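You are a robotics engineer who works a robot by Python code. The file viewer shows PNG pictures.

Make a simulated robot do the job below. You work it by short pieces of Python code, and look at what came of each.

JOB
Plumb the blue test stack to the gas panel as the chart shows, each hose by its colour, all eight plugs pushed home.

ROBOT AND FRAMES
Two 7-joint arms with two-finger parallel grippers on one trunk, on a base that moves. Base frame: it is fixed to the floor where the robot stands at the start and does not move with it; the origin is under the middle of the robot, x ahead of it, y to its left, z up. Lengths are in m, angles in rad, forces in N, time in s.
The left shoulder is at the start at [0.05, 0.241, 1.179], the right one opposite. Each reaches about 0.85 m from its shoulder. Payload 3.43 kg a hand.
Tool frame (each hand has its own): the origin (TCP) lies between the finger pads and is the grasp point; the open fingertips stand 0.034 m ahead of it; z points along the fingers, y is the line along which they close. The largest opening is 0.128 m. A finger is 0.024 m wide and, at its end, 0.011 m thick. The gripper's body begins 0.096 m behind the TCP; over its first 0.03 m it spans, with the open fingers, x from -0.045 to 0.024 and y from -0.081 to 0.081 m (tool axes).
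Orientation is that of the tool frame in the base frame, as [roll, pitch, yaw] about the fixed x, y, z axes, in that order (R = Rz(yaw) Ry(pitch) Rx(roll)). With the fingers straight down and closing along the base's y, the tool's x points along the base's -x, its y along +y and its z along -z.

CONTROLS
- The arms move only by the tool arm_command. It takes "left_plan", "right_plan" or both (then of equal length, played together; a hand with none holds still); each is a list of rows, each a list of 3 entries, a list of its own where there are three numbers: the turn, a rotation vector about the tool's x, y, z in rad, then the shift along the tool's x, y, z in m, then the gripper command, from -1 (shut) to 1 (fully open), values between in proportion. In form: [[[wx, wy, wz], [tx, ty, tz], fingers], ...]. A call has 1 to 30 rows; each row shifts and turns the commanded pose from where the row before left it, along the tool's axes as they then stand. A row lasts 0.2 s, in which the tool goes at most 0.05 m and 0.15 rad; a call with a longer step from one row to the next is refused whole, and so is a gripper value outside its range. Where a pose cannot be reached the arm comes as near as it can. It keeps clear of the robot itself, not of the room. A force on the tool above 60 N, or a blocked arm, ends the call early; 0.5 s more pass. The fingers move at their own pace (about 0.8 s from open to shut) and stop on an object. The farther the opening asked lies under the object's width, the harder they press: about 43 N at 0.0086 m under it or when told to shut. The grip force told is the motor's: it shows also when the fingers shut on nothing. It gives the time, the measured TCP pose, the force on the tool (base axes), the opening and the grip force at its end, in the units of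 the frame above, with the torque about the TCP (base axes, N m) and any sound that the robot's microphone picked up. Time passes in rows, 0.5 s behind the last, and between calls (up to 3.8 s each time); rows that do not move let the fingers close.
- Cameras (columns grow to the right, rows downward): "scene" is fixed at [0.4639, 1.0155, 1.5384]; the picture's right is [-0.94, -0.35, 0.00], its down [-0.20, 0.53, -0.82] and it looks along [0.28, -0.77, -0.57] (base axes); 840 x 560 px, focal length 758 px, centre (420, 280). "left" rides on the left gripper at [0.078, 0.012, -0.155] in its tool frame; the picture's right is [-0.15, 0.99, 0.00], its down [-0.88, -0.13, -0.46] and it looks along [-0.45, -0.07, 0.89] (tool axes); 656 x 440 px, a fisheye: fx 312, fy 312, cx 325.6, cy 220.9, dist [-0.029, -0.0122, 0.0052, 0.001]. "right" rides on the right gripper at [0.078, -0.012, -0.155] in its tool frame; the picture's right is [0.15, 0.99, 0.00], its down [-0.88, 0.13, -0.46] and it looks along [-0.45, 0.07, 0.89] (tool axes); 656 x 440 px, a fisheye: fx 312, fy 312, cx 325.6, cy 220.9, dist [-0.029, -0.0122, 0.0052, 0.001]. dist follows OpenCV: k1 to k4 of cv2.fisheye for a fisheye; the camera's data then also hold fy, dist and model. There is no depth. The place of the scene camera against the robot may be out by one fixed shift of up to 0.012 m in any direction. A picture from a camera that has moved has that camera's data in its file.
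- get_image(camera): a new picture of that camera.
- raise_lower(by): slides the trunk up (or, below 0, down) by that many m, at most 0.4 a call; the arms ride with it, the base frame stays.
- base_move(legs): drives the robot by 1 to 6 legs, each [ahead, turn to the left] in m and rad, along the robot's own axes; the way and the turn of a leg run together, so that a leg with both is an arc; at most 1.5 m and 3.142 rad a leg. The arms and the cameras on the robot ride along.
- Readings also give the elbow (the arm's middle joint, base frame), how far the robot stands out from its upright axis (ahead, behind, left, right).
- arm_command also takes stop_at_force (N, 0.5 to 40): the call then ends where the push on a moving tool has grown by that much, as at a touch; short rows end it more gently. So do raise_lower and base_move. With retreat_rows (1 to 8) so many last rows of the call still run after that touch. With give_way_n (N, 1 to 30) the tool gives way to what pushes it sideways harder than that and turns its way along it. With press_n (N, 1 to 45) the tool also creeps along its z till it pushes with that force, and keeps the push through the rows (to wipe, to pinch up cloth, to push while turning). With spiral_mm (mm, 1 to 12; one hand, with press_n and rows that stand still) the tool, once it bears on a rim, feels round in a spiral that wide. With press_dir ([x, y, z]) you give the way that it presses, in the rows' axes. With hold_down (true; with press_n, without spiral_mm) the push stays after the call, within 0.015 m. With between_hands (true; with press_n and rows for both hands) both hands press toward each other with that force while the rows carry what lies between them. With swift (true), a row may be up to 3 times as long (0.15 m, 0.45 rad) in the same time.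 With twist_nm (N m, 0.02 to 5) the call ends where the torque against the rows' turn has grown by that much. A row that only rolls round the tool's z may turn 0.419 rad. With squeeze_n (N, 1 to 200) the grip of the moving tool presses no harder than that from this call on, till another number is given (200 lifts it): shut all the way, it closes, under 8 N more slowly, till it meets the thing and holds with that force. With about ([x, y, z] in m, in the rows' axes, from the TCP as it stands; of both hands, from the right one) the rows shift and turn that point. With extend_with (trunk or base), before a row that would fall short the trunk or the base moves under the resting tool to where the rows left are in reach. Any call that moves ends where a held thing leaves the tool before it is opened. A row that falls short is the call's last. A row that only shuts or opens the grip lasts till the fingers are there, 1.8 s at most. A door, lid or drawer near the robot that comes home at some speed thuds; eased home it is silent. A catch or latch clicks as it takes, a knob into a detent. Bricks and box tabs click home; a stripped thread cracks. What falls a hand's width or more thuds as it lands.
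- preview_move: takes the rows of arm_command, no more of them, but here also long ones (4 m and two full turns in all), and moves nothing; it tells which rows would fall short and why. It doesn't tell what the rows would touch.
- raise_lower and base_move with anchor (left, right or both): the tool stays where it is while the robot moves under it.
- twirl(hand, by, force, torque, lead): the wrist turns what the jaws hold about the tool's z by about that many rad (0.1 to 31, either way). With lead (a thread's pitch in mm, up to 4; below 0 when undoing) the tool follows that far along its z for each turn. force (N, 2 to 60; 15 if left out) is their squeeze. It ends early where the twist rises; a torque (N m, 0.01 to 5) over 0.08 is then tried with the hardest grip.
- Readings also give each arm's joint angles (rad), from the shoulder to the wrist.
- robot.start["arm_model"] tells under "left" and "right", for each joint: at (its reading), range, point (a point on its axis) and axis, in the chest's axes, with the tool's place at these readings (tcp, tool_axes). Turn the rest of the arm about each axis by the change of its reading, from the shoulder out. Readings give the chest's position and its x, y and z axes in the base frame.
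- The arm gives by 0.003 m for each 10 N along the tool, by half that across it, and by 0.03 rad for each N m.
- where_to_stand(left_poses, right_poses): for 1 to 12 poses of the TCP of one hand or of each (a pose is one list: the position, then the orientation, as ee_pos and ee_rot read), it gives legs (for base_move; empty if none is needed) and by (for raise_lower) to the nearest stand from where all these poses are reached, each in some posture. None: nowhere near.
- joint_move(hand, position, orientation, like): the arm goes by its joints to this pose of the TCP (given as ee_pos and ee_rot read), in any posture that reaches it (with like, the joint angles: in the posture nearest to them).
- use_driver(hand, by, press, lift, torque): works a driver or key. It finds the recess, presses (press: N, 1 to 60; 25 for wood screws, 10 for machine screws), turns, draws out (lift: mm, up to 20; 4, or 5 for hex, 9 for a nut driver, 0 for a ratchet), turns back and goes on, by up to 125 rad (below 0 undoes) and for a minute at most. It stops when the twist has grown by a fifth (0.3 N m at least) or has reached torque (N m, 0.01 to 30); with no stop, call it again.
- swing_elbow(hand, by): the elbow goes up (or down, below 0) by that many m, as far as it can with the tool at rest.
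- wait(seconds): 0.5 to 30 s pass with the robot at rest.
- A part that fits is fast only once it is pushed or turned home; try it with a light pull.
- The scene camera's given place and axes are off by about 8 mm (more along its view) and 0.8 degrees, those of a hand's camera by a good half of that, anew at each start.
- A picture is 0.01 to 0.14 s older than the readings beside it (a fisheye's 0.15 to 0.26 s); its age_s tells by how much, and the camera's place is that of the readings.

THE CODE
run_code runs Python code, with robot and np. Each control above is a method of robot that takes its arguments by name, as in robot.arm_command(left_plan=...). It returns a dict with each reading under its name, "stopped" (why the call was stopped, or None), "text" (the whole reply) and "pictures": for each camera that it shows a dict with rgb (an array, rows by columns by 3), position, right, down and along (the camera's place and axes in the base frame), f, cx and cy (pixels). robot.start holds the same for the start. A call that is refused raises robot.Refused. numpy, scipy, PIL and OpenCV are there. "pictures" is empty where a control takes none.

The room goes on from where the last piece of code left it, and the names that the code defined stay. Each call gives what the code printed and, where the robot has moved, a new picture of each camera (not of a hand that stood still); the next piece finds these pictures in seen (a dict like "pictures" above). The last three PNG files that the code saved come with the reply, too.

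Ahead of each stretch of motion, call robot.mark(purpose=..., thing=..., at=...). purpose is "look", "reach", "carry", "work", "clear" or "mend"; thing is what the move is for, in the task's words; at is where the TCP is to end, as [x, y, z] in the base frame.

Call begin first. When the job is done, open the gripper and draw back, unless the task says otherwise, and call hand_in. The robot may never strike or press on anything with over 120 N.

Request:
begin()

```text
The code runs in /workdir/runs/start0.
time_s: 0.0
left_ee_pos: [0.3982, 0.3143, 1.2193]
left_ee_rot: [3.141, 0.001, 3.142]
left_contact_force: [-0.7, -0.3, -0.6]
left_moment: [-0.01, 0.0, -0.03]
left_gripper_width: 0.1281
left_grasp_force: 0.0
left_joint angles: [-0.354, 2.335, 0.768, 1.614, 2.306, -1.763, 0.548]
left_elbow: [0.1396, 0.4538, 1.3846]
right_ee_pos: [0.3695, -0.0454, 1.1864]
right_ee_rot: [3.141, -0.001, 3.141]
right_contact_force: [-1.2, 0.3, 0.3]
right_moment: [0.0, 0.0, -0.01]
right_gripper_width: 0.1281
right_grasp_force: 0.0
right_joint angles: [2.22, 0.346, -1.567, 1.63, 2.201, -1.745, 1.342]
right_elbow: [0.2864, -0.3262, 1.3603]
trunk travel left (down, up): [-0.35, 0.051]
robot x, y, heading: [-0.0006, 0.0029, -0.002]
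stands out: [0.445, 0.28, 0.529, 0.382]
chest position: [-0.0004, -0.0002, 1.1779]
chest axes: [[1.0, 0.0, 0.0], [0.0, 1.0, 0.0], [0.0, 0.0, 1.0]]
at 0 s; pictures: scene, right, left
```

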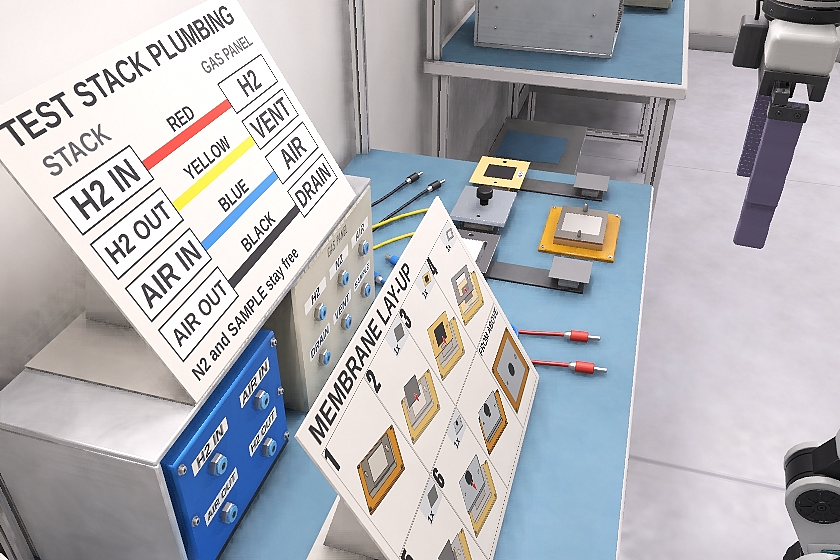

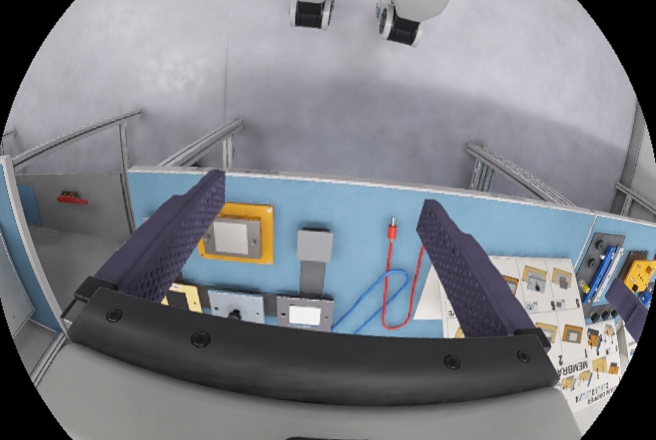

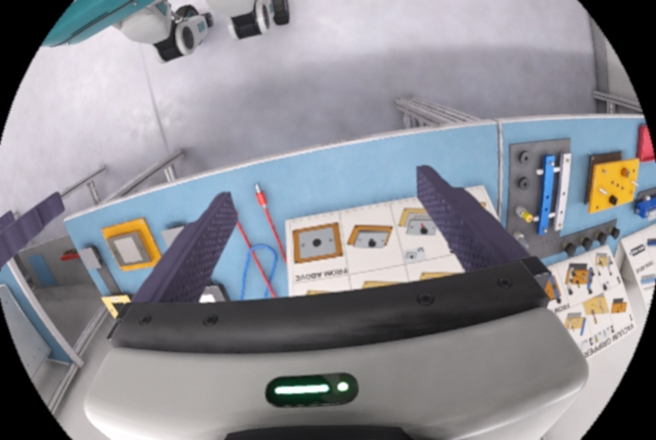

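```python
import numpy as np, cv2, os
from PIL import Image
print(os.getcwd())
print(robot.start.keys())
for k,v in robot.start.items():
    if k not in('pictures','text'): print(k,v)
for c,p in robot.start['pictures'].items():
    print(c,{k:v for k,v in p.items() if k!='rgb'})
s=robot.start['pictures']['scene']['rgb']
Image.fromarray(s).save('s0.png')
Image.fromarray(s[150:420,250:560]).resize((1240,1080),Image.LANCZOS).save('a.png')
Image.fromarray(s[300:560,130:400]).resize((1080,1040),Image.LANCZOS).save('b.png')
Image.fromarray(s[130:420,380:680]).resize((1200,1160),Image.LANCZOS).save('c.png')
print([m for m in dir(robot) if not m.startswith('_')])
```

```text
/workdir/runs/start0
dict_keys(['stopped', 'text', 'time_s', 'left_ee_pos', 'left_ee_rot', 'left_contact_force', 'left_moment', 'left_gripper_width', 'left_grasp_force', 'left_joint angles', 'left_elbow', 'right_ee_pos', 'right_ee_rot', 'right_contact_force', 'right_moment', 'right_gripper_width', 'right_grasp_force', 'right_joint angles', 'right_elbow', 'trunk travel left (down, up)', 'robot x, y, heading', 'stands out', 'chest position', 'chest axes', 'pictures', 'arm_model'])
stopped None
time_s 0.0
left_ee_pos [0.3982, 0.3143, 1.2193]
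left_ee_rot [3.141, 0.001, 3.142]
left_contact_force [-0.7, -0.3, -0.6]
left_moment [-0.01, 0.0, -0.03]
left_gripper_width 0.1281
left_grasp_force 0.0
left_joint angles [-0.354, 2.335, 0.768, 1.614, 2.306, -1.763, 0.548]
left_elbow [0.1396, 0.4538, 1.3846]
right_ee_pos [0.3695, -0.0454, 1.1864]
right_ee_rot [3.141, -0.001, 3.141]
right_contact_force [-1.2, 0.3, 0.3]
right_moment [0.0, 0.0, -0.01]
right_gripper_width 0.1281
right_grasp_force 0.0
right_joint angles [2.22, 0.346, -1.567, 1.63, 2.201, -1.745, 1.342]
right_elbow [0.2864, -0.3262, 1.3603]
trunk travel left (down, up) [-0.35, 0.051]
robot x, y, heading [-0.0006, 0.0029, -0.002]
stands out [0.445, 0.28, 0.529, 0.382]
chest position [-0.0004, -0.0002, 1.1779]
chest axes [[1.0, 0.0, 0.0], [0.0, 1.0, 0.0], [0.0, 0.0, 1.0]]
arm_model {'left': {'at': [-0.35448, 2.33543, 0.76794, 1.61426, 2.30628, -1.76296, 0.54873], 'range': [[-1.15192, 2.96706], [-0.40143, 2.56563], [-2.56563, 2.56563], [0.03491, 2.51327], [-2.86234, 2.86234], [-2.00713, 2.00713], [-3.00197, 3.00197]], 'point': [[0.05, 0.1767, 0.0], [0.05, 0.2411, 0.0], [0.0723, 0.3083, 0.0604], [0.1415, 0.4552, 0.2057], [0.2274, 0.4201, 0.2373], [0.3982, 0.3157, 0.2765], [0.3983, 0.3157, 0.2215]], 'axis': [[0.0, -1.0, 0.0], [0.9378, 0.0, -0.3471], [-0.2403, -0.7216, -0.6493], [0.4713, 0.498, -0.7279], [-0.8374, 0.5118, -0.192], [-0.5215, -0.8532, 0.0002], [-0.0009, 0.0008, 1.0]], 'slides': [False, False, False, False, False, False, False], 'tcp': [0.3984, 0.3155, 0.0405], 'tool_axes': [[-1.0, -0.0001, -0.0009], [-0.0001, 1.0, -0.0008], [0.0009, -0.0008, -1.0]]}, 'right': {'at': [2.22006, 0.34592, -1.56748, 1.62979, 2.20069, -1.74515, 1.34216], 'range': [[-1.15192, 2.96706], [-0.40143, 2.56563], [-2.56563, 2.56563], [0.03491, 2.51327], [-2.86234, 2.86234], [-2.00713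, 2.00713], [-3.00197, 3.00197]], 'point': [[0.05, -0.1768, 0.0], [0.05, -0.2412, 0.0], [0.1197, -0.2727, 0.0529], [0.2876, -0.3275, 0.1805], [0.3244, -0.241, 0.2088], [0.3699, -0.0454, 0.2442], [0.3699, -0.0454, 0.1892]], 'axis': [[0.0, -1.0, 0.0], [0.6047, 0.0, -0.7965], [0.7493, -0.3391, 0.5688], [-0.6055, -0.0031, 0.7958], [0.2234, 0.9591, 0.1737], [0.9739, -0.2269, 0.0], [0.0001, 0.0001, -1.0]], 'slides': [False, False, False, False, False, False, False], 'tcp': [0.37, -0.0453, 0.0082], 'tool_axes': [[-1.0, 0.0002, -0.0001], [0.0002, 1.0, 0.0001], [0.0001, 0.0001, -1.0]]}}
scene {'position': array([0.4639, 1.0155, 1.5384]), 'right': array([-0.9384, -0.3457,  0.    ]), 'down': array([-0.1967,  0.534 , -0.8223]), 'along': array([ 0.2842, -0.7716, -0.5691]), 'f': 757.8, 'cx': 420.0, 'cy': 280.0, 'age_s': 0.041}
right {'position': array([ 0.2931, -0.0565,  1.3425]), 'right': array([-0.1462,  0.9892, -0.001 ]), 'down': array([0.8806, 0.1307, 0.4554]), 'along': array([ 0.4507,  0.0657, -0.8903]), 'f': 312.0, 'cx': 325.6, 'cy': 220.9, 'fy': 312.0, 'dist': array([-0.029 , -0.0122,  0.0052,  0.001 ]), 'model': 'fisheye', 'age_s': 0.218}
left {'position': array([0.3204, 0.3279, 1.3734]), 'right': array([ 0.1459,  0.9893, -0.0014]), 'down': array([ 0.8809, -0.1294,  0.4551]), 'along': array([ 0.4501, -0.0676, -0.8905]), 'f': 312.0, 'cx': 325.6, 'cy': 220.9, 'fy': 312.0, 'dist': array([-0.029 , -0.0122,  0.0052,  0.001 ]), 'model': 'fisheye', 'age_s': 0.229}
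['Refused', 'start']
at 0 s; pictures: a.png, b.png, c.png
```

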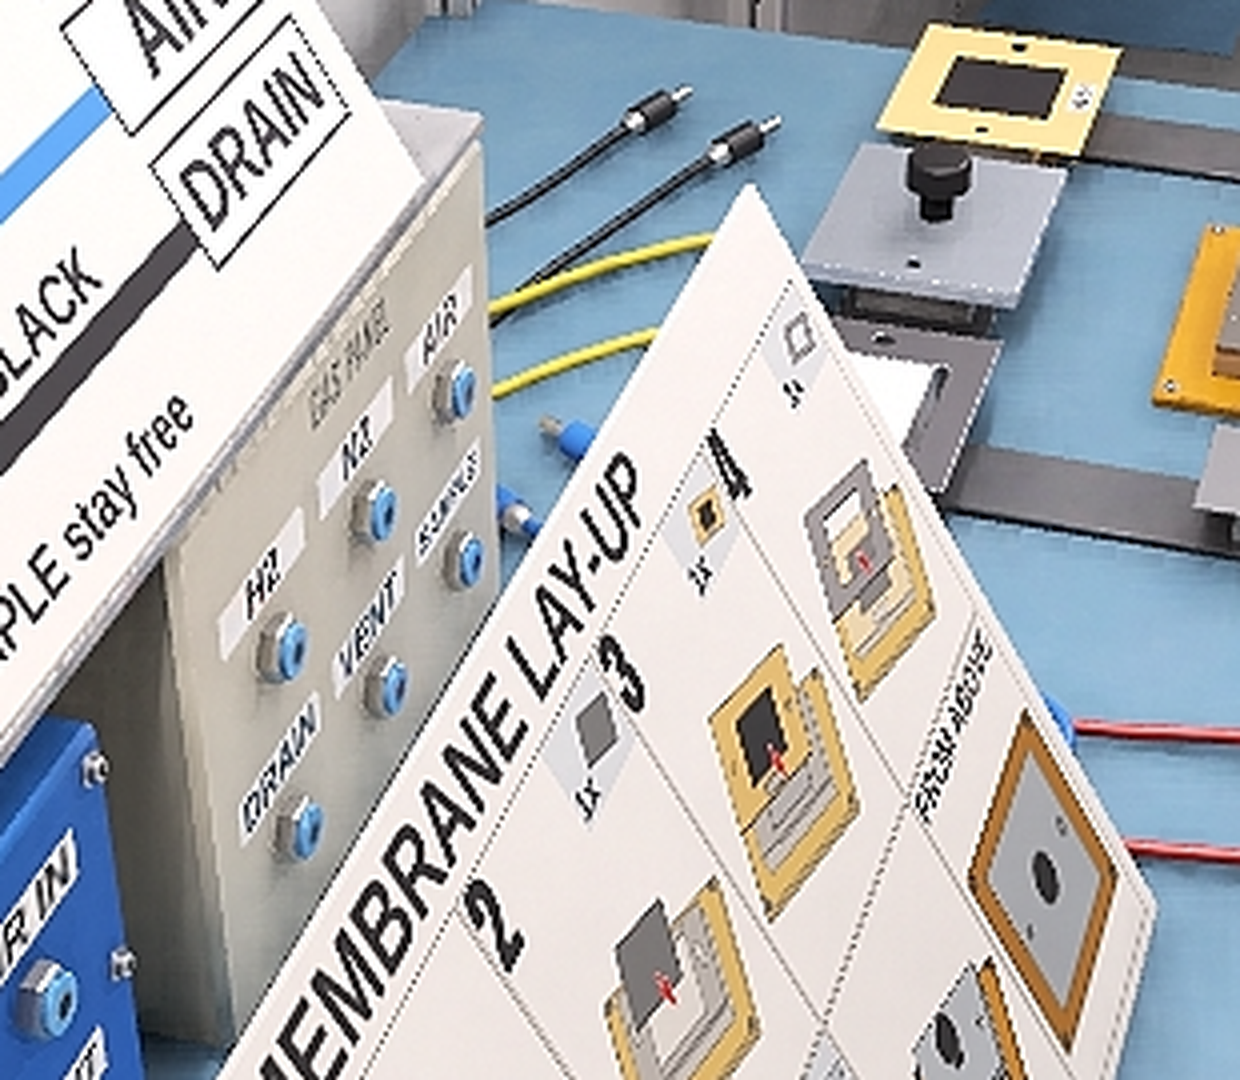

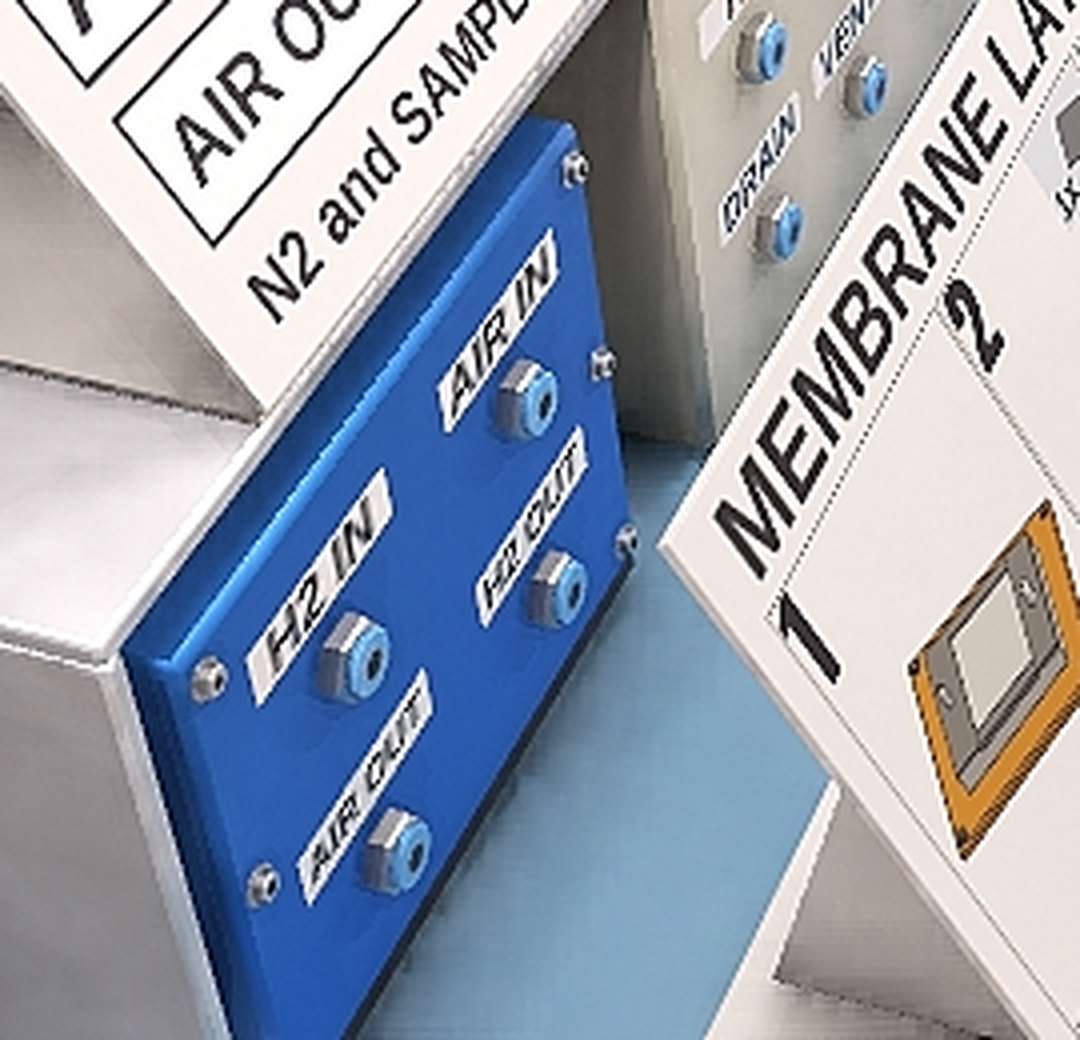

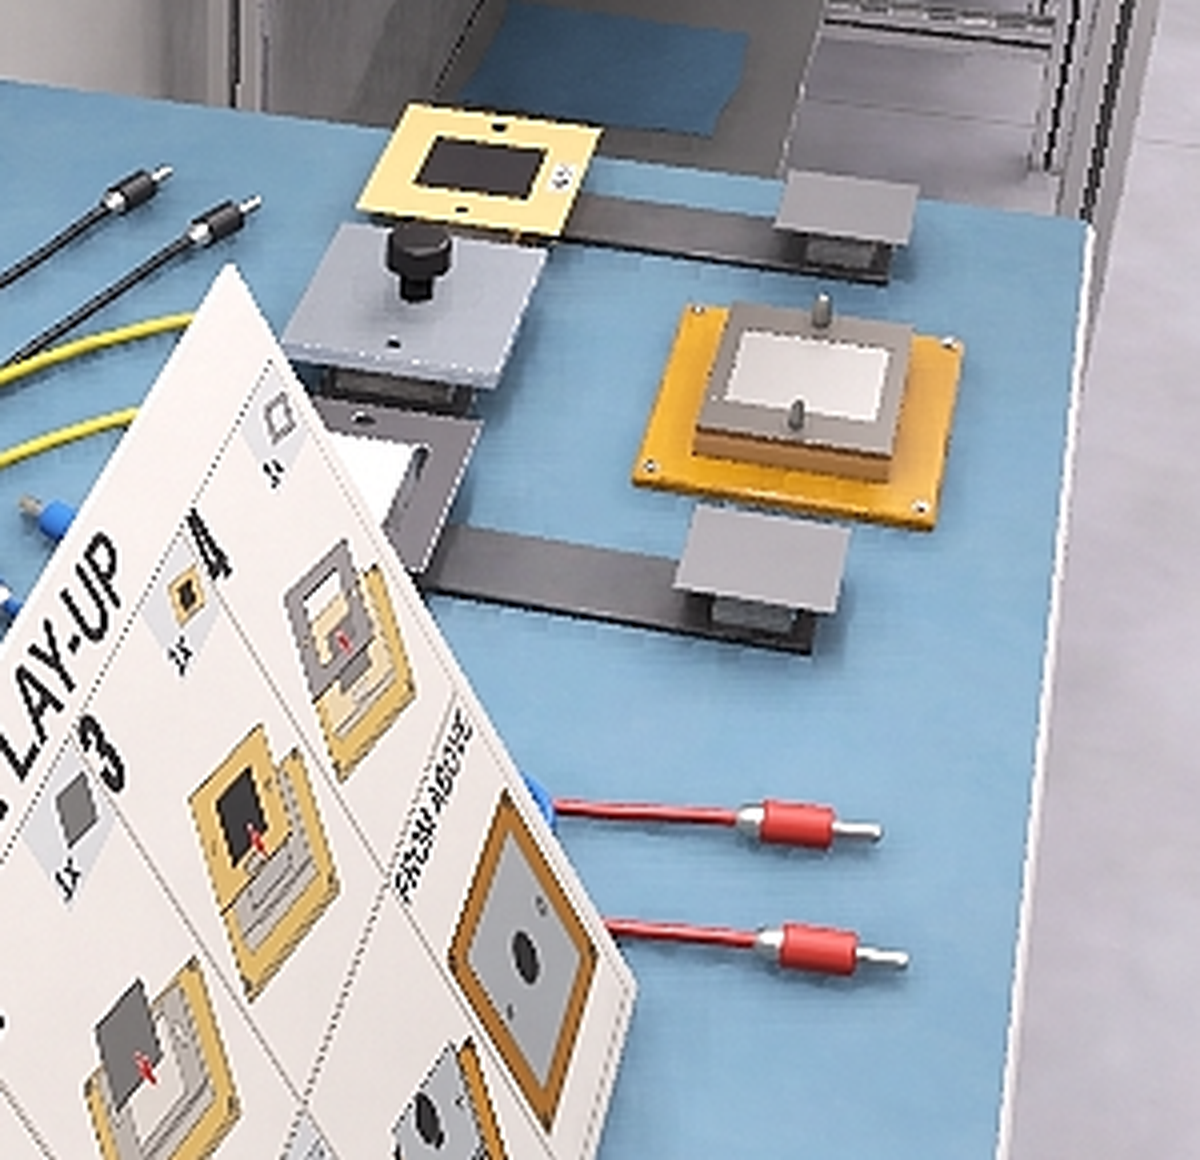

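```python
from scipy.spatial.transform import Rotation as Rot
from scipy.optimize import least_squares
np.set_printoptions(precision=4,suppress=True,linewidth=160)
def camR(p): return np.stack([p['right'],p['down'],p['along']],1).astype(float)
def ray(p,u,v):
    if p.get('model')=='fisheye':
        x=(u-p['cx'])/p['f']; y=(v-p['cy'])/p['fy']; td=np.hypot(x,y); k=p['dist']; t=td
        for _ in range(20):
            t=td/(1+k[0]*t**2+k[1]*t**4+k[2]*t**6+k[3]*t**8)
        d=np.array([np.sin(t)*x/max(td,1e-9),np.sin(t)*y/max(td,1e-9),np.cos(t)])
    else:
        d=np.array([(u-p['cx'])/p['f'],(v-p['cy'])/p['f'],1.]); d/=np.linalg.norm(d)
    d=camR(p)@d
    return np.array(p['position'],float),d/np.linalg.norm(d)
def proj(p,X):
    X=np.atleast_2d(np.array(X,float)); c=(X-p['position'])@camR(p)
    if p.get('model')=='fisheye':
        r=np.hypot(c[:,0],c[:,1]); t=np.arctan2(r,c[:,2]); k=p['dist']
        td=t*(1+k[0]*t**2+k[1]*t**4+k[2]*t**6+k[3]*t**8)
        o=np.stack([p['cx']+p['f']*td*c[:,0]/np.maximum(r,1e-9),p['cy']+p['fy']*td*c[:,1]/np.maximum(r,1e-9)],1)
    else:
        o=np.stack([p['cx']+p['f']*c[:,0]/c[:,2],p['cy']+p['f']*c[:,1]/c[:,2]],1)
    return o[0] if len(o)==1 else o
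def tri(obs):
    A=np.zeros((3,3));b=np.zeros(3);rs=[]
    for p,u,v in obs:
        o,d=ray(p,u,v);M=np.eye(3)-np.outer(d,d);A+=M;b+=M@o;rs.append((o,M))
    X=np.linalg.solve(A,b)
    return X,np.array([np.linalg.norm(M@(X-o)) for o,M in rs])
def onz(p,u,v,z):
    o,d=ray(p,u,v);return o+d*(z-o[2])/d[2]
def onx(p,u,v,x):
    o,d=ray(p,u,v);return o+d*(x-o[0])/d[0]
from PIL import ImageDraw
def crop(p,u0,v0,u1,v1,s,name,pts=None,grid=None):
    im=Image.fromarray(p['rgb'][v0:v1,u0:u1]).resize((int((u1-u0)*s),int((v1-v0)*s)),Image.BICUBIC)
    d=ImageDraw.Draw(im)
    g=grid or (10 if s>=6 else 20 if s>=3 else 50)
    for u in range((u0//g+1)*g,u1,g):
        d.line([((u-u0+.5)*s,0),((u-u0+.5)*s,8)],fill=(255,0,255)); d.text(((u-u0+.5)*s+2,8),str(u),fill=(255,0,255))
    for v in range((v0//g+1)*g,v1,g):
        d.line([(0,(v-v0+.5)*s),(8,(v-v0+.5)*s)],fill=(255,0,255)); d.text((10,(v-v0+.5)*s-4),str(v),fill=(255,0,255))
    if pts is not None:
        for q in np.atleast_2d(pts):
            x,y=(q[0]-u0+.5)*s,(q[1]-v0+.5)*s
            d.line([(x-6,y),(x+6,y)],fill=(0,255,0));d.line([(x,y-6),(x,y+6)],fill=(0,255,0))
    im.save(name); return im
P0=robot.start['pictures']
crop(P0['right'],170,160,520,350,4,'a.png')
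crop(P0['left'],60,150,400,330,4,'b.png')
```

```text
at 0 s; pictures: a.png, b.png
```

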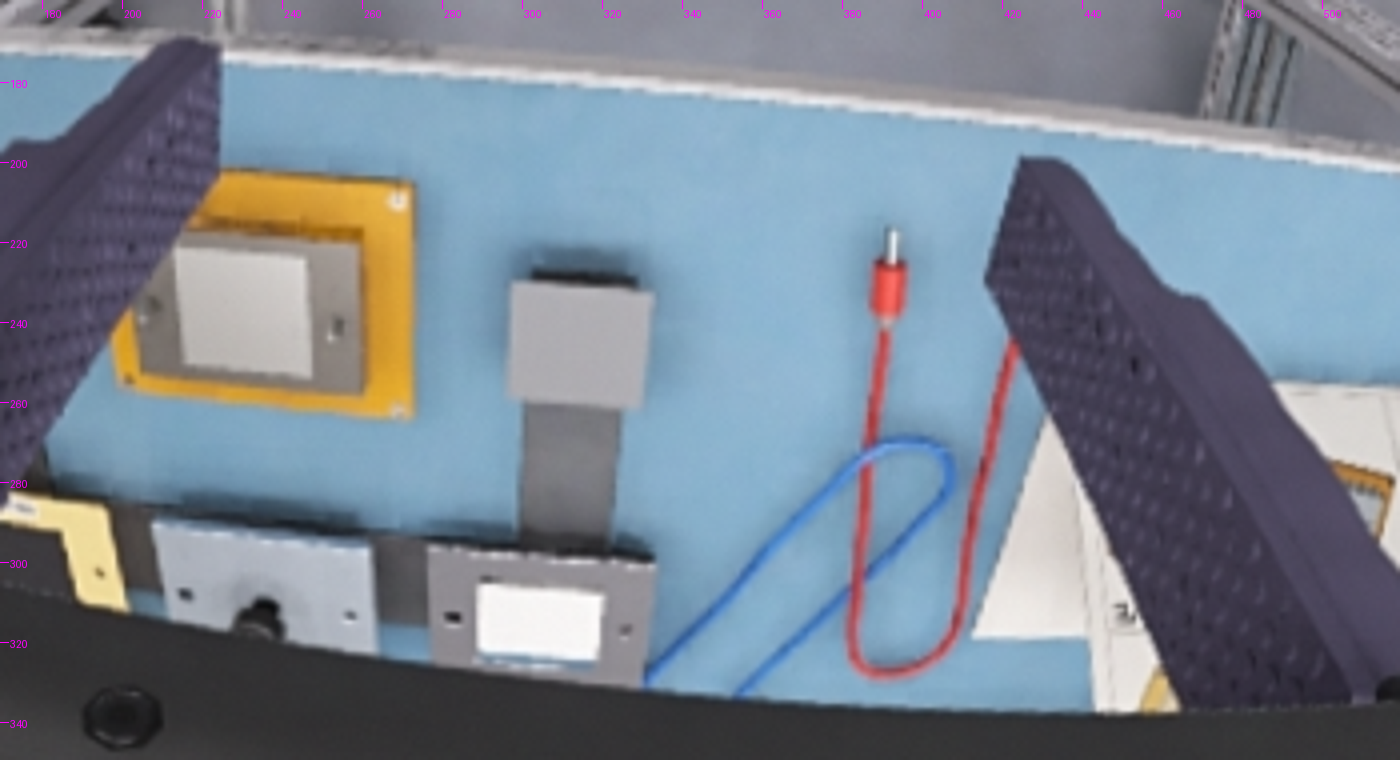

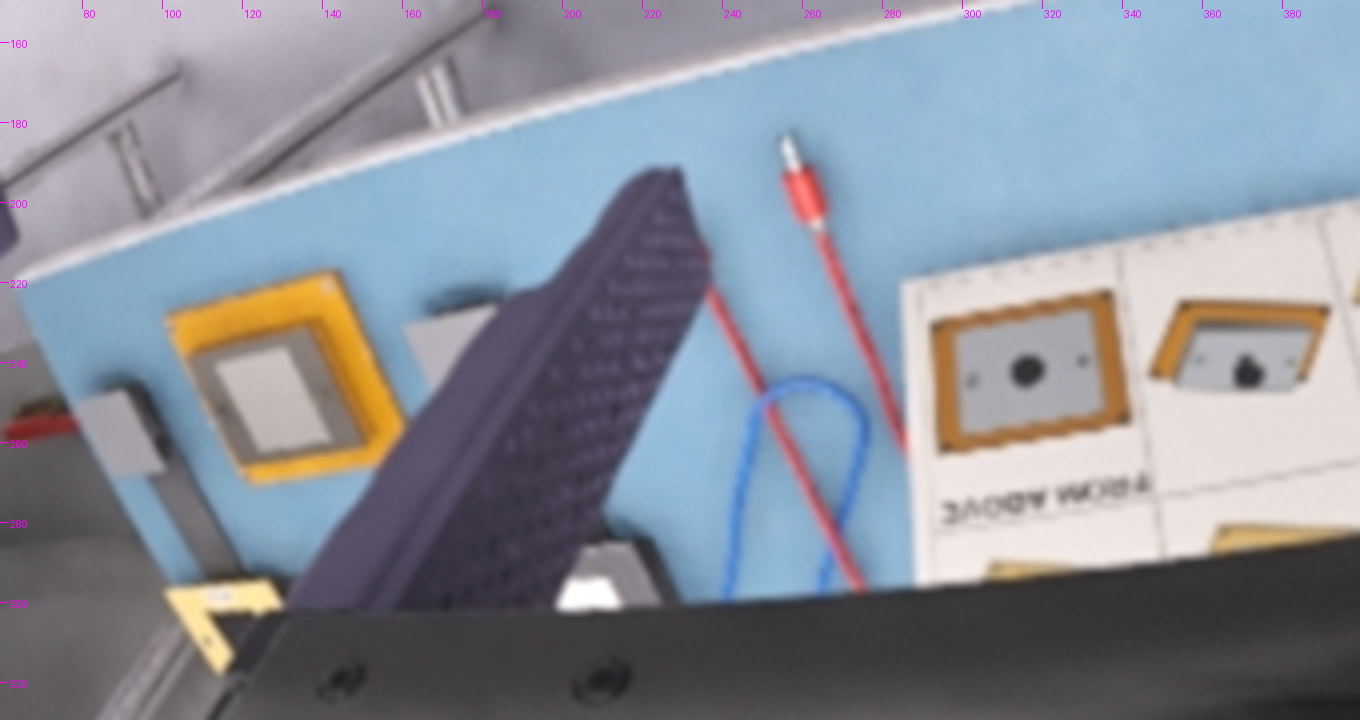

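```python
S=P0['scene'];R0=P0['right'];L0=P0['left']
def sc(x,y,u0,v0,s): return (u0+x/s-.5, v0+y/s-.5)
print('red1 tip',tri([(S,*sc(882,831,380,130,4)),(R0,*sc(893,228,170,160,4))]))
print('red1 body',tri([(S,*sc(797,823,380,130,4)),(R0,*sc(888,288,170,160,4))]))
print('red2 tip',tri([(S,*sc(908,960,380,130,4)),(L0,*sc(786,134,60,150,4))]))
print('red2 body',tri([(S,*sc(817,950,380,130,4)),(L0,*sc(806,196,60,150,4))]))
print('orange screw',tri([(S,*sc(920,507,380,130,4)),(R0,*sc(397,200,170,160,4)),(L0,*sc(328,285,60,150,4))]))
print('orange screw2',tri([(S,*sc(650,466,380,130,4)),(R0,*sc(397,411,170,160,4))]))
print('chart corner',tri([(S,*sc(636,990,380,130,4)),(L0,*sc(902,282,60,150,4))]))
print('table corner',tri([(S,*sc(1088,226,380,130,4)),(R0,128,169)]))
crop(R0,350,250,430,340,12,'a.png')
crop(L0,225,230,305,310,12,'b.png')
```

```text
red1 tip (array([0.5196, 0.1033, 0.8326]), array([0.004, 0.004]))
red1 body (array([0.5504, 0.1088, 0.8325]), array([0.0045, 0.0045]))
red2 tip (array([0.4967, 0.1682, 0.8276]), array([0.0008, 0.0008]))
red2 body (array([0.5289, 0.1705, 0.8255]), array([0.002, 0.002]))
orange screw (array([ 0.5377, -0.124 ,  0.8318]), array([0.0017, 0.0054, 0.0038]))
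orange screw2 (array([ 0.6555, -0.117 ,  0.8331]), array([0.0037, 0.0037]))
chart corner (array([0.5852, 0.2062, 0.8189]), array([0.0016, 0.0016]))
table corner (array([ 0.498 , -0.4338,  0.8212]), array([0.0005, 0.0005]))
at 0 s; pictures: a.png, b.png
```

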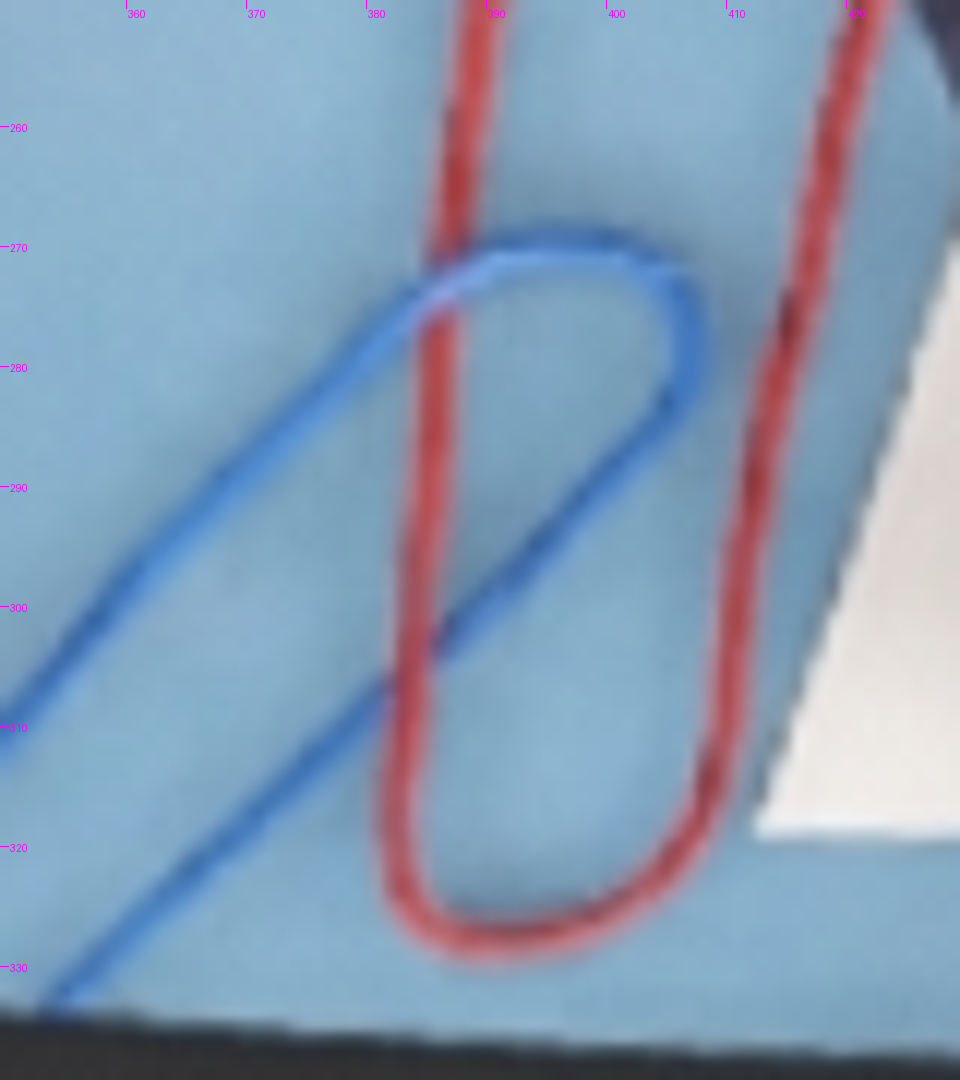

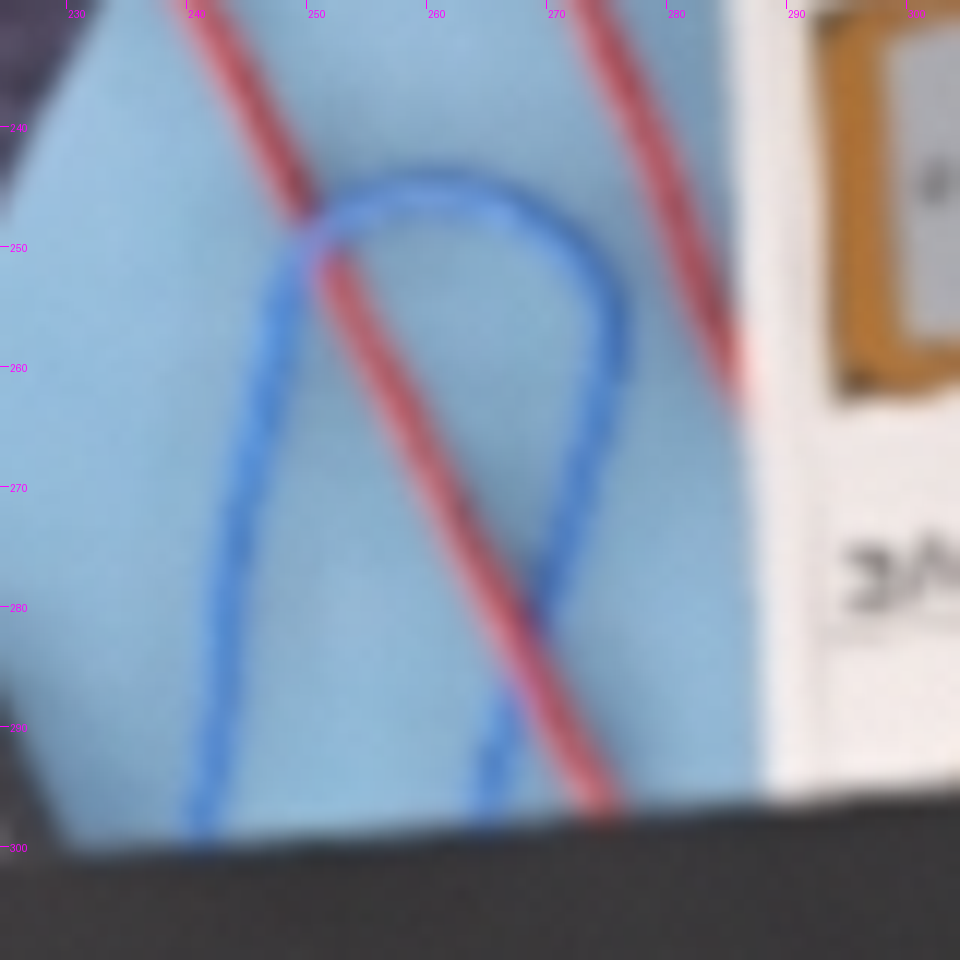

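```python
zt=0.82
A=lambda x,y: sc(x,y,250,150,4); B=lambda x,y: sc(x,y,130,300,4); C=lambda x,y: sc(x,y,380,130,4)
print('panel bottom left',onz(S,*B(705,448),zt))
print('stack bottom',onz(S,*B(632,572),zt),onz(S,*B(365,1035),zt))
for n,q in dict(blk1=A(650,112),blk2=A(738,145),blk1tip=A(690,93),blk2tip=A(780,121),blue1=A(577,440),blue1tip=A(543,422),blue2=A(505,500),y1=A(492,308),y2=A(712,241),y3=A(495,392),y4=A(655,335)).items(): print(n,onz(S,*q,zt+.008))
print('far table corner',onz(S,*A(428,15),zt))
print('chart foot',onz(S,*B(778,978),zt),onz(S,*B(835,785),zt),onz(S,*B(705,1040),zt),onz(R0,412,319,zt))
for n,q in dict(r1=(386,273),r2=(384,305),r3=(392,327),r4=(415,278),b1=(407,278),b2=(331,330),b3=(354,333)).items(): print(n,onz(R0,*q,zt+.004))
xp=onz(S,*B(705,448),zt)[0]
for x in (xp-.012,):
  for n,q in dict(H2=A(293,652),N2=A(383,515),AIR=A(463,392),DRAIN=A(310,830),VENT=A(395,688),SAMPLE=A(472,558),H2IN=B(372,660),AIRIN=B(543,403),AIROUT=B(416,854),H2OUT=B(571,594),ptopr=A(480,135),ptopl=A(175,545)).items(): print(n,onx(S,*q,x))
```

```text
panel bottom left [0.8591 0.3829 0.82  ]
stack bottom [0.8553 0.4405 0.82  ] [0.8422 0.6158 0.82  ]
blk1 [ 0.9615 -0.288   0.828 ]
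blk2 [ 0.9072 -0.2695  0.828 ]
blk1tip [ 0.9497 -0.3153  0.828 ]
blk2tip [ 0.8958 -0.3016  0.828 ]
blue1 [0.8822 0.0099 0.828 ]
blue1tip [0.9013 0.0018 0.828 ]
blue2 [0.8933 0.0627 0.828 ]
y1 [ 0.96   -0.0794  0.828 ]
y2 [ 0.8864 -0.1729  0.828 ]
y3 [ 0.9304 -0.0134  0.828 ]
y4 [ 0.8815 -0.0829  0.828 ]
far table corner [ 1.1227 -0.3694  0.82  ]
chart foot [0.7448 0.5606 0.82  ] [0.7585 0.4947 0.82  ] [0.7547 0.5852 0.82  ] [0.7916 0.2288 0.82  ]
r1 [0.6583 0.1249 0.824 ]
r2 [0.7481 0.1442 0.824 ]
r3 [0.8189 0.1841 0.824 ]
r4 [0.6643 0.193  0.824 ]
b1 [0.6662 0.1748 0.824 ]
b2 [0.8453 0.0377 0.824 ]
b3 [0.8491 0.0952 0.824 ]
H2 [0.8471 0.3343 0.9539]
N2 [0.8471 0.2651 0.9622]
AIR [0.8471 0.1974 0.9709]
DRAIN [0.8471 0.3338 0.8792]
VENT [0.8471 0.2649 0.8888]
SAMPLE [0.8471 0.1966 0.8989]
H2IN [0.8471 0.5761 0.9254]
AIRIN [0.8471 0.4844 0.9355]
AIROUT [0.8471 0.5753 0.8457]
H2OUT [0.8471 0.4855 0.8586]
ptopr [0.8471 0.1739 1.0601]
ptopl [0.8471 0.397  1.037 ]
at 0 s; pictures: none, as the robot has not moved
```

```python
def topdown(p,z,x0,x1,y0,y1,res,name):
    xs=np.arange(x1,x0,-res); ys=np.arange(y1,y0,-res)
    X,Y=np.meshgrid(xs,ys,indexing='ij'); pts=np.stack([X.ravel(),Y.ravel(),np.full(X.size,z)],1)
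    uv=proj(p,pts).astype(np.float32)
    img=cv2.remap(p['rgb'],uv[:,0].reshape(X.shape),uv[:,1].reshape(X.shape),cv2.INTER_CUBIC)
    im=Image.fromarray(img);d=ImageDraw.Draw(im)
    g=0.1 if (x1-x0)>0.35 else 0.02
    for x in np.arange(np.ceil(x0/g)*g,x1,g):
        for y in np.arange(np.ceil(y0/g)*g,y1,g):
            u,v=(y1-y)/res,(x1-x)/res; d.line([(u-3,v),(u+3,v)],fill=(255,0,255));d.line([(u,v-3),(u,v+3)],fill=(255,0,255))
        d.text((2,(x1-x)/res-5),'%.2f'%x,fill=(255,0,255))
    for y in np.arange(np.ceil(y0/g)*g,y1,g): d.text(((y1-y)/res-10,2),'%.2f'%y,fill=(255,0,255))
    im.save(name); return im
topdown(S,.82,.35,1.2,-.5,.8,.001,'a.png')
topdown(L0,.82,.35,1.0,-.3,1.1,.001,'b.png')
topdown(R0,.0,-.3,.9,-.8,1.1,.0015,'c.png')
print(onz(L0,285,220,.82),onz(L0,485,186,.82))
```

```text
[0.5863 0.2058 0.82  ] [0.5675 0.6266 0.82  ]
at 0 s; pictures: a.png, b.png, c.png
```

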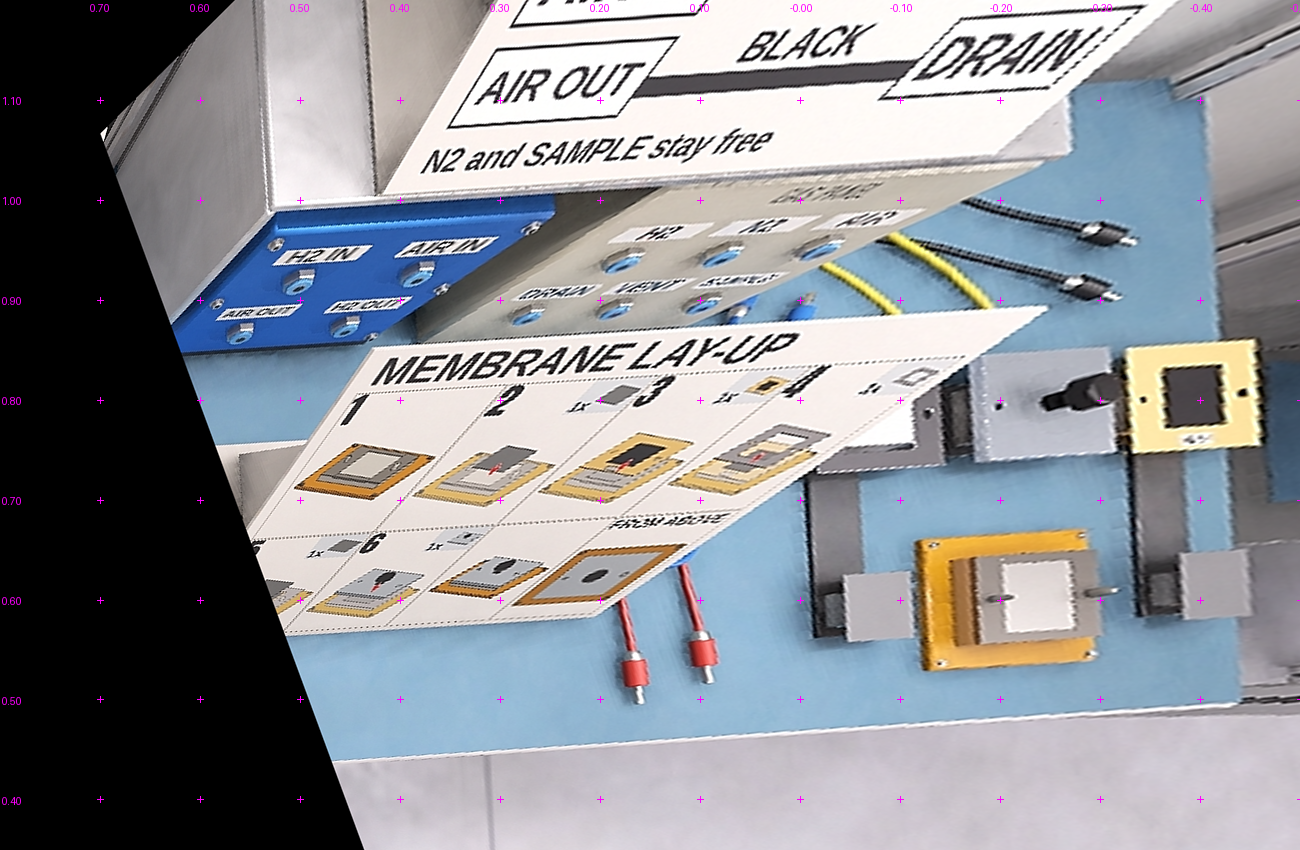

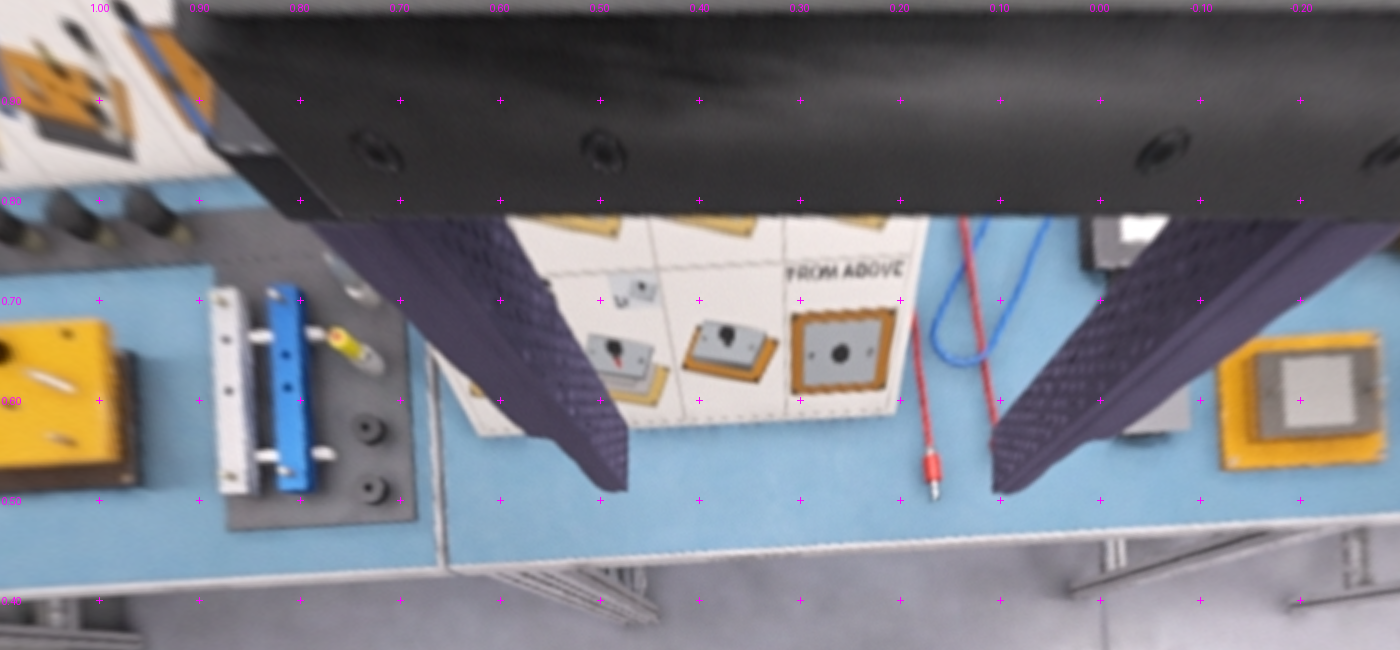

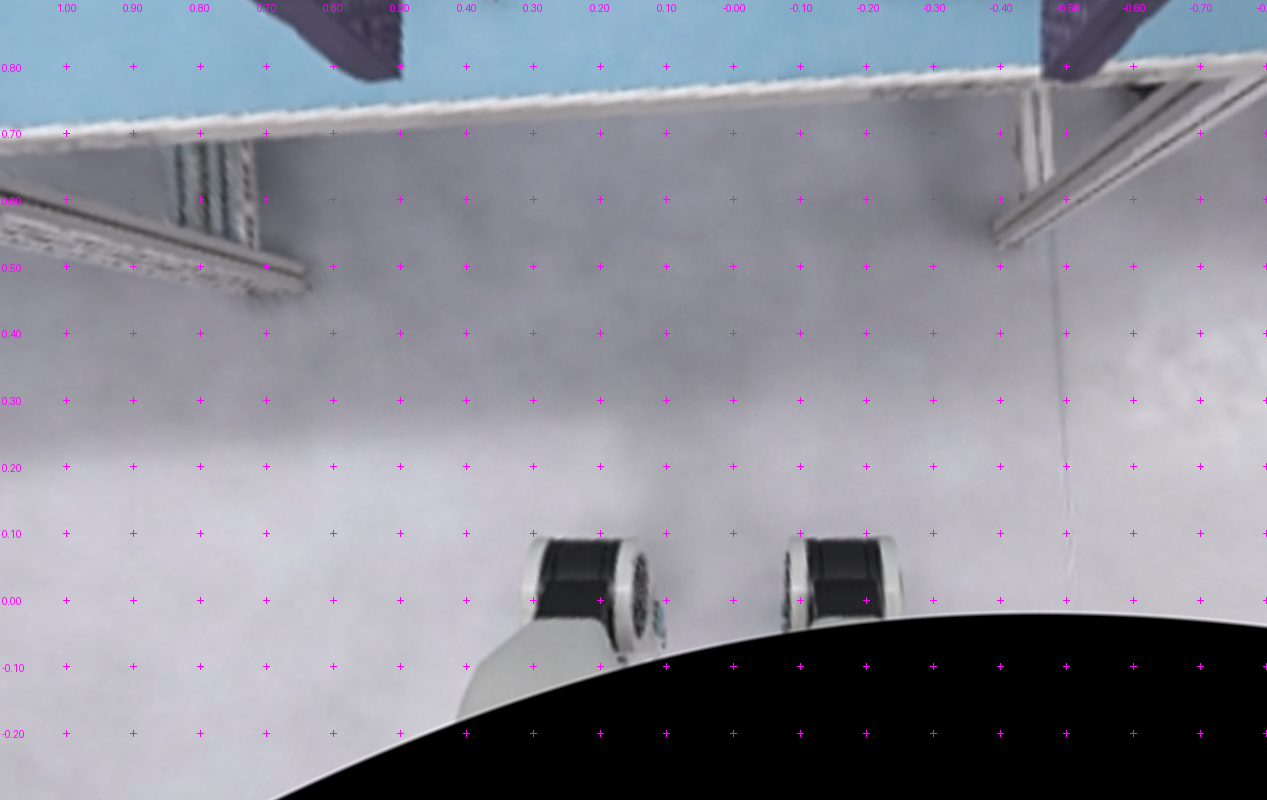

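```python
def RR(e): return Rot.from_euler('xyz',e).as_matrix()
def EE(R): return Rot.from_matrix(R).as_euler('xyz')
st=robot.start
pr,Rr=np.array(st['right_ee_pos']),RR(st['right_ee_rot'])
pts=[pr+Rr@np.array(q) for q in [(0,0,0),(0,.064,.034),(0,-.064,.034),(-.045,.081,-.096),(.024,.081,-.096),(-.045,-.081,-.096),(.024,-.081,-.096),(.078,-.012,-.155)]]
print(proj(S,pts))
crop(S,700,0,840,260,4,'a.png',proj(S,pts))
r=robot.preview_move(right_plan=[[[0,0,1.0],[0.1,0,0],1]])
print(r['text'] if 'text' in r else r); print(r.keys())
r=robot.where_to_stand(left_poses=[[0.8,0.58,0.88,3.14,0,3.14]],right_poses=[[0.9,-0.28,0.83,3.14,0,3.14]])
print(r)
```

```text
[[767.808   82.544 ]
 [761.2426 125.2999]
 [761.1259  90.9332]
 [748.61    21.2819]
 [812.5653  27.2335]
 [750.0147 -11.432 ]
 [805.9469  -6.8779]
 [872.9422 -40.755 ]]
every row is in reach
dict_keys(['stopped', 'text', 'every row is in reach', 'pictures'])
{'stopped': None, 'text': 'legs: [[0.0, 0.244], [0.3092, 0.0], [0.0, -0.244]]\nby: -0.1', 'legs': [[0.0, 0.244], [0.3092, 0.0], [0.0, -0.244]], 'by': -0.1, 'pictures': {}}
at 0 s; pictures: scene, a.png
```

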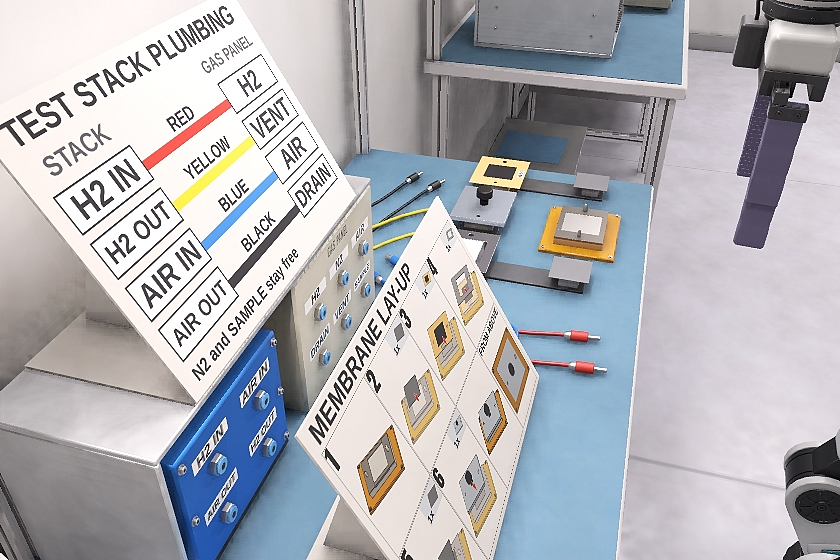

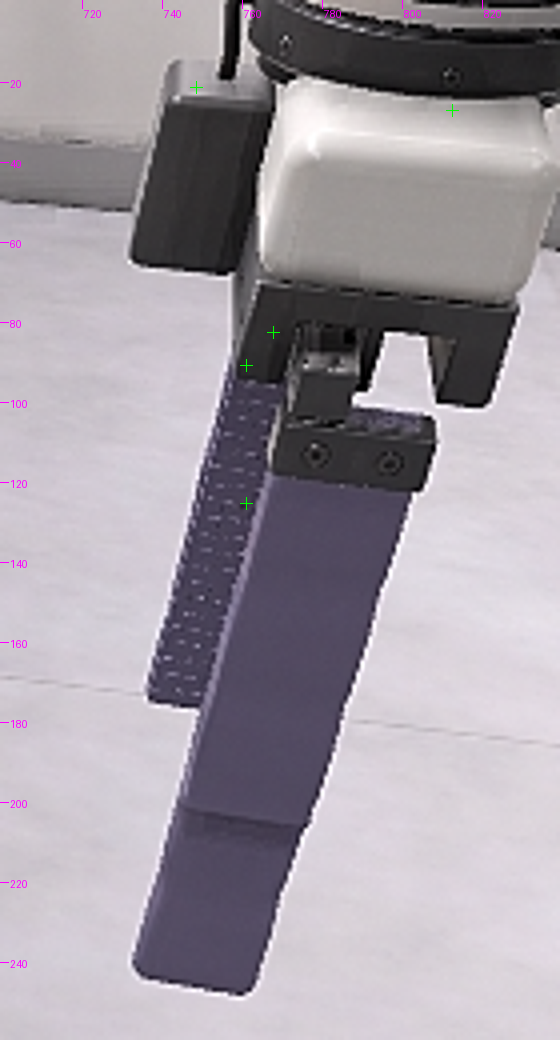

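```python
pl,Rl=np.array(st['left_ee_pos']),RR(st['left_ee_rot'])
pts=[pl+Rl@np.array(q) for q in [(0,0,0),(.012,.07,.034),(-.012,.07,.034),(0,-.064,.034),(-.045,.081,-.096),(.024,.081,-.096),(-.045,.081,-.126),(.024,.081,-.126),(-.045,-.081,-.096),(.024,-.081,-.096),(.078,.012,-.155)]]
crop(S,700,0,840,260,4,'a.png',proj(S,pts))
AM=st['arm_model']
def fk(h,q,chest=None,Rc=None,full=False):
    m=AM[h]; T=np.eye(4); pts=[];axs=[]
    for i in range(7):
        a=np.array(m['axis'][i]);a=a/np.linalg.norm(a);p=np.array(m['point'][i])
        pts.append(T[:3,:3]@p+T[:3,3]);axs.append(T[:3,:3]@a)
        R=Rot.from_rotvec(a*(q[i]-m['at'][i])).as_matrix();Ti=np.eye(4);Ti[:3,:3]=R;Ti[:3,3]=p-R@p
        T=T@Ti
    p=T[:3,:3]@np.array(m['tcp'])+T[:3,3]; R=T[:3,:3]@np.array(m['tool_axes']).T
    pts=np.array(pts);axs=np.array(axs)
    if chest is not None:
        Rc=np.eye(3) if Rc is None else Rc
        p=Rc@p+chest;R=Rc@R;pts=pts@Rc.T+chest;axs=axs@Rc.T
    return (p,R,pts,axs) if full else (p,R)
for h in('left','right'):
    p,R,pts,ax=fk(h,st[h+'_joint angles'],np.array(st['chest position']),full=True);print(p,EE(R));print(pts)
    print(np.linalg.norm(np.diff(pts,axis=0),axis=1))
def onpl(p,u,v,n,d0):
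    o,d=ray(p,u,v);n=np.array(n,float);return o+d*(d0-n@o)/(n@d)
for n,q,y in [('box tl',(740,18),.02),('box bl',(732,66),.02),('box br',(757,68),.02),('white l',(765,45),.075),('white r',(838,40),.075),('rail l',(758,94),.081),('rail r',(822,101),.081),('ring l',(762,8),0)]:
    print(n,Rl.T@(onpl(S,*q,(0,1,0),pl[1]+y)-pl))
```

```text
[0.398  0.3154 1.2186] [-3.1405  0.0017  3.1413]
[[0.0496 0.1765 1.1779]
 [0.0496 0.2409 1.1779]
 [0.0719 0.3081 1.2383]
 [0.141  0.4551 1.3836]
 [0.2269 0.42   1.4152]
 [0.3977 0.3157 1.4546]
 [0.3978 0.3157 1.3996]]
[0.0644 0.0931 0.2179 0.098  0.204  0.055 ]
[ 0.3694 -0.0454  1.1862] [ 3.141  -0.0001 -3.1412]
[[ 0.0496 -0.177   1.1779]
 [ 0.0496 -0.2414  1.1779]
 [ 0.1193 -0.2729  1.2308]
 [ 0.2872 -0.3277  1.3584]
 [ 0.324  -0.2412  1.3867]
 [ 0.3694 -0.0456  1.4222]
 [ 0.3694 -0.0456  1.3672]]
[0.0644 0.093  0.2179 0.0982 0.2039 0.055 ]
box tl [-0.0386  0.0201 -0.143 ]
box bl [-0.036   0.02   -0.1035]
box br [-0.0163  0.0201 -0.1042]
white l [-0.0189  0.0751 -0.1393]
white r [ 0.0288  0.0751 -0.1482]
rail l [-0.0153  0.0811 -0.1035]
rail r [ 0.03    0.0811 -0.104 ]
ring l [-0.0228  0.0001 -0.1475]
at 0 s; pictures: a.png
```

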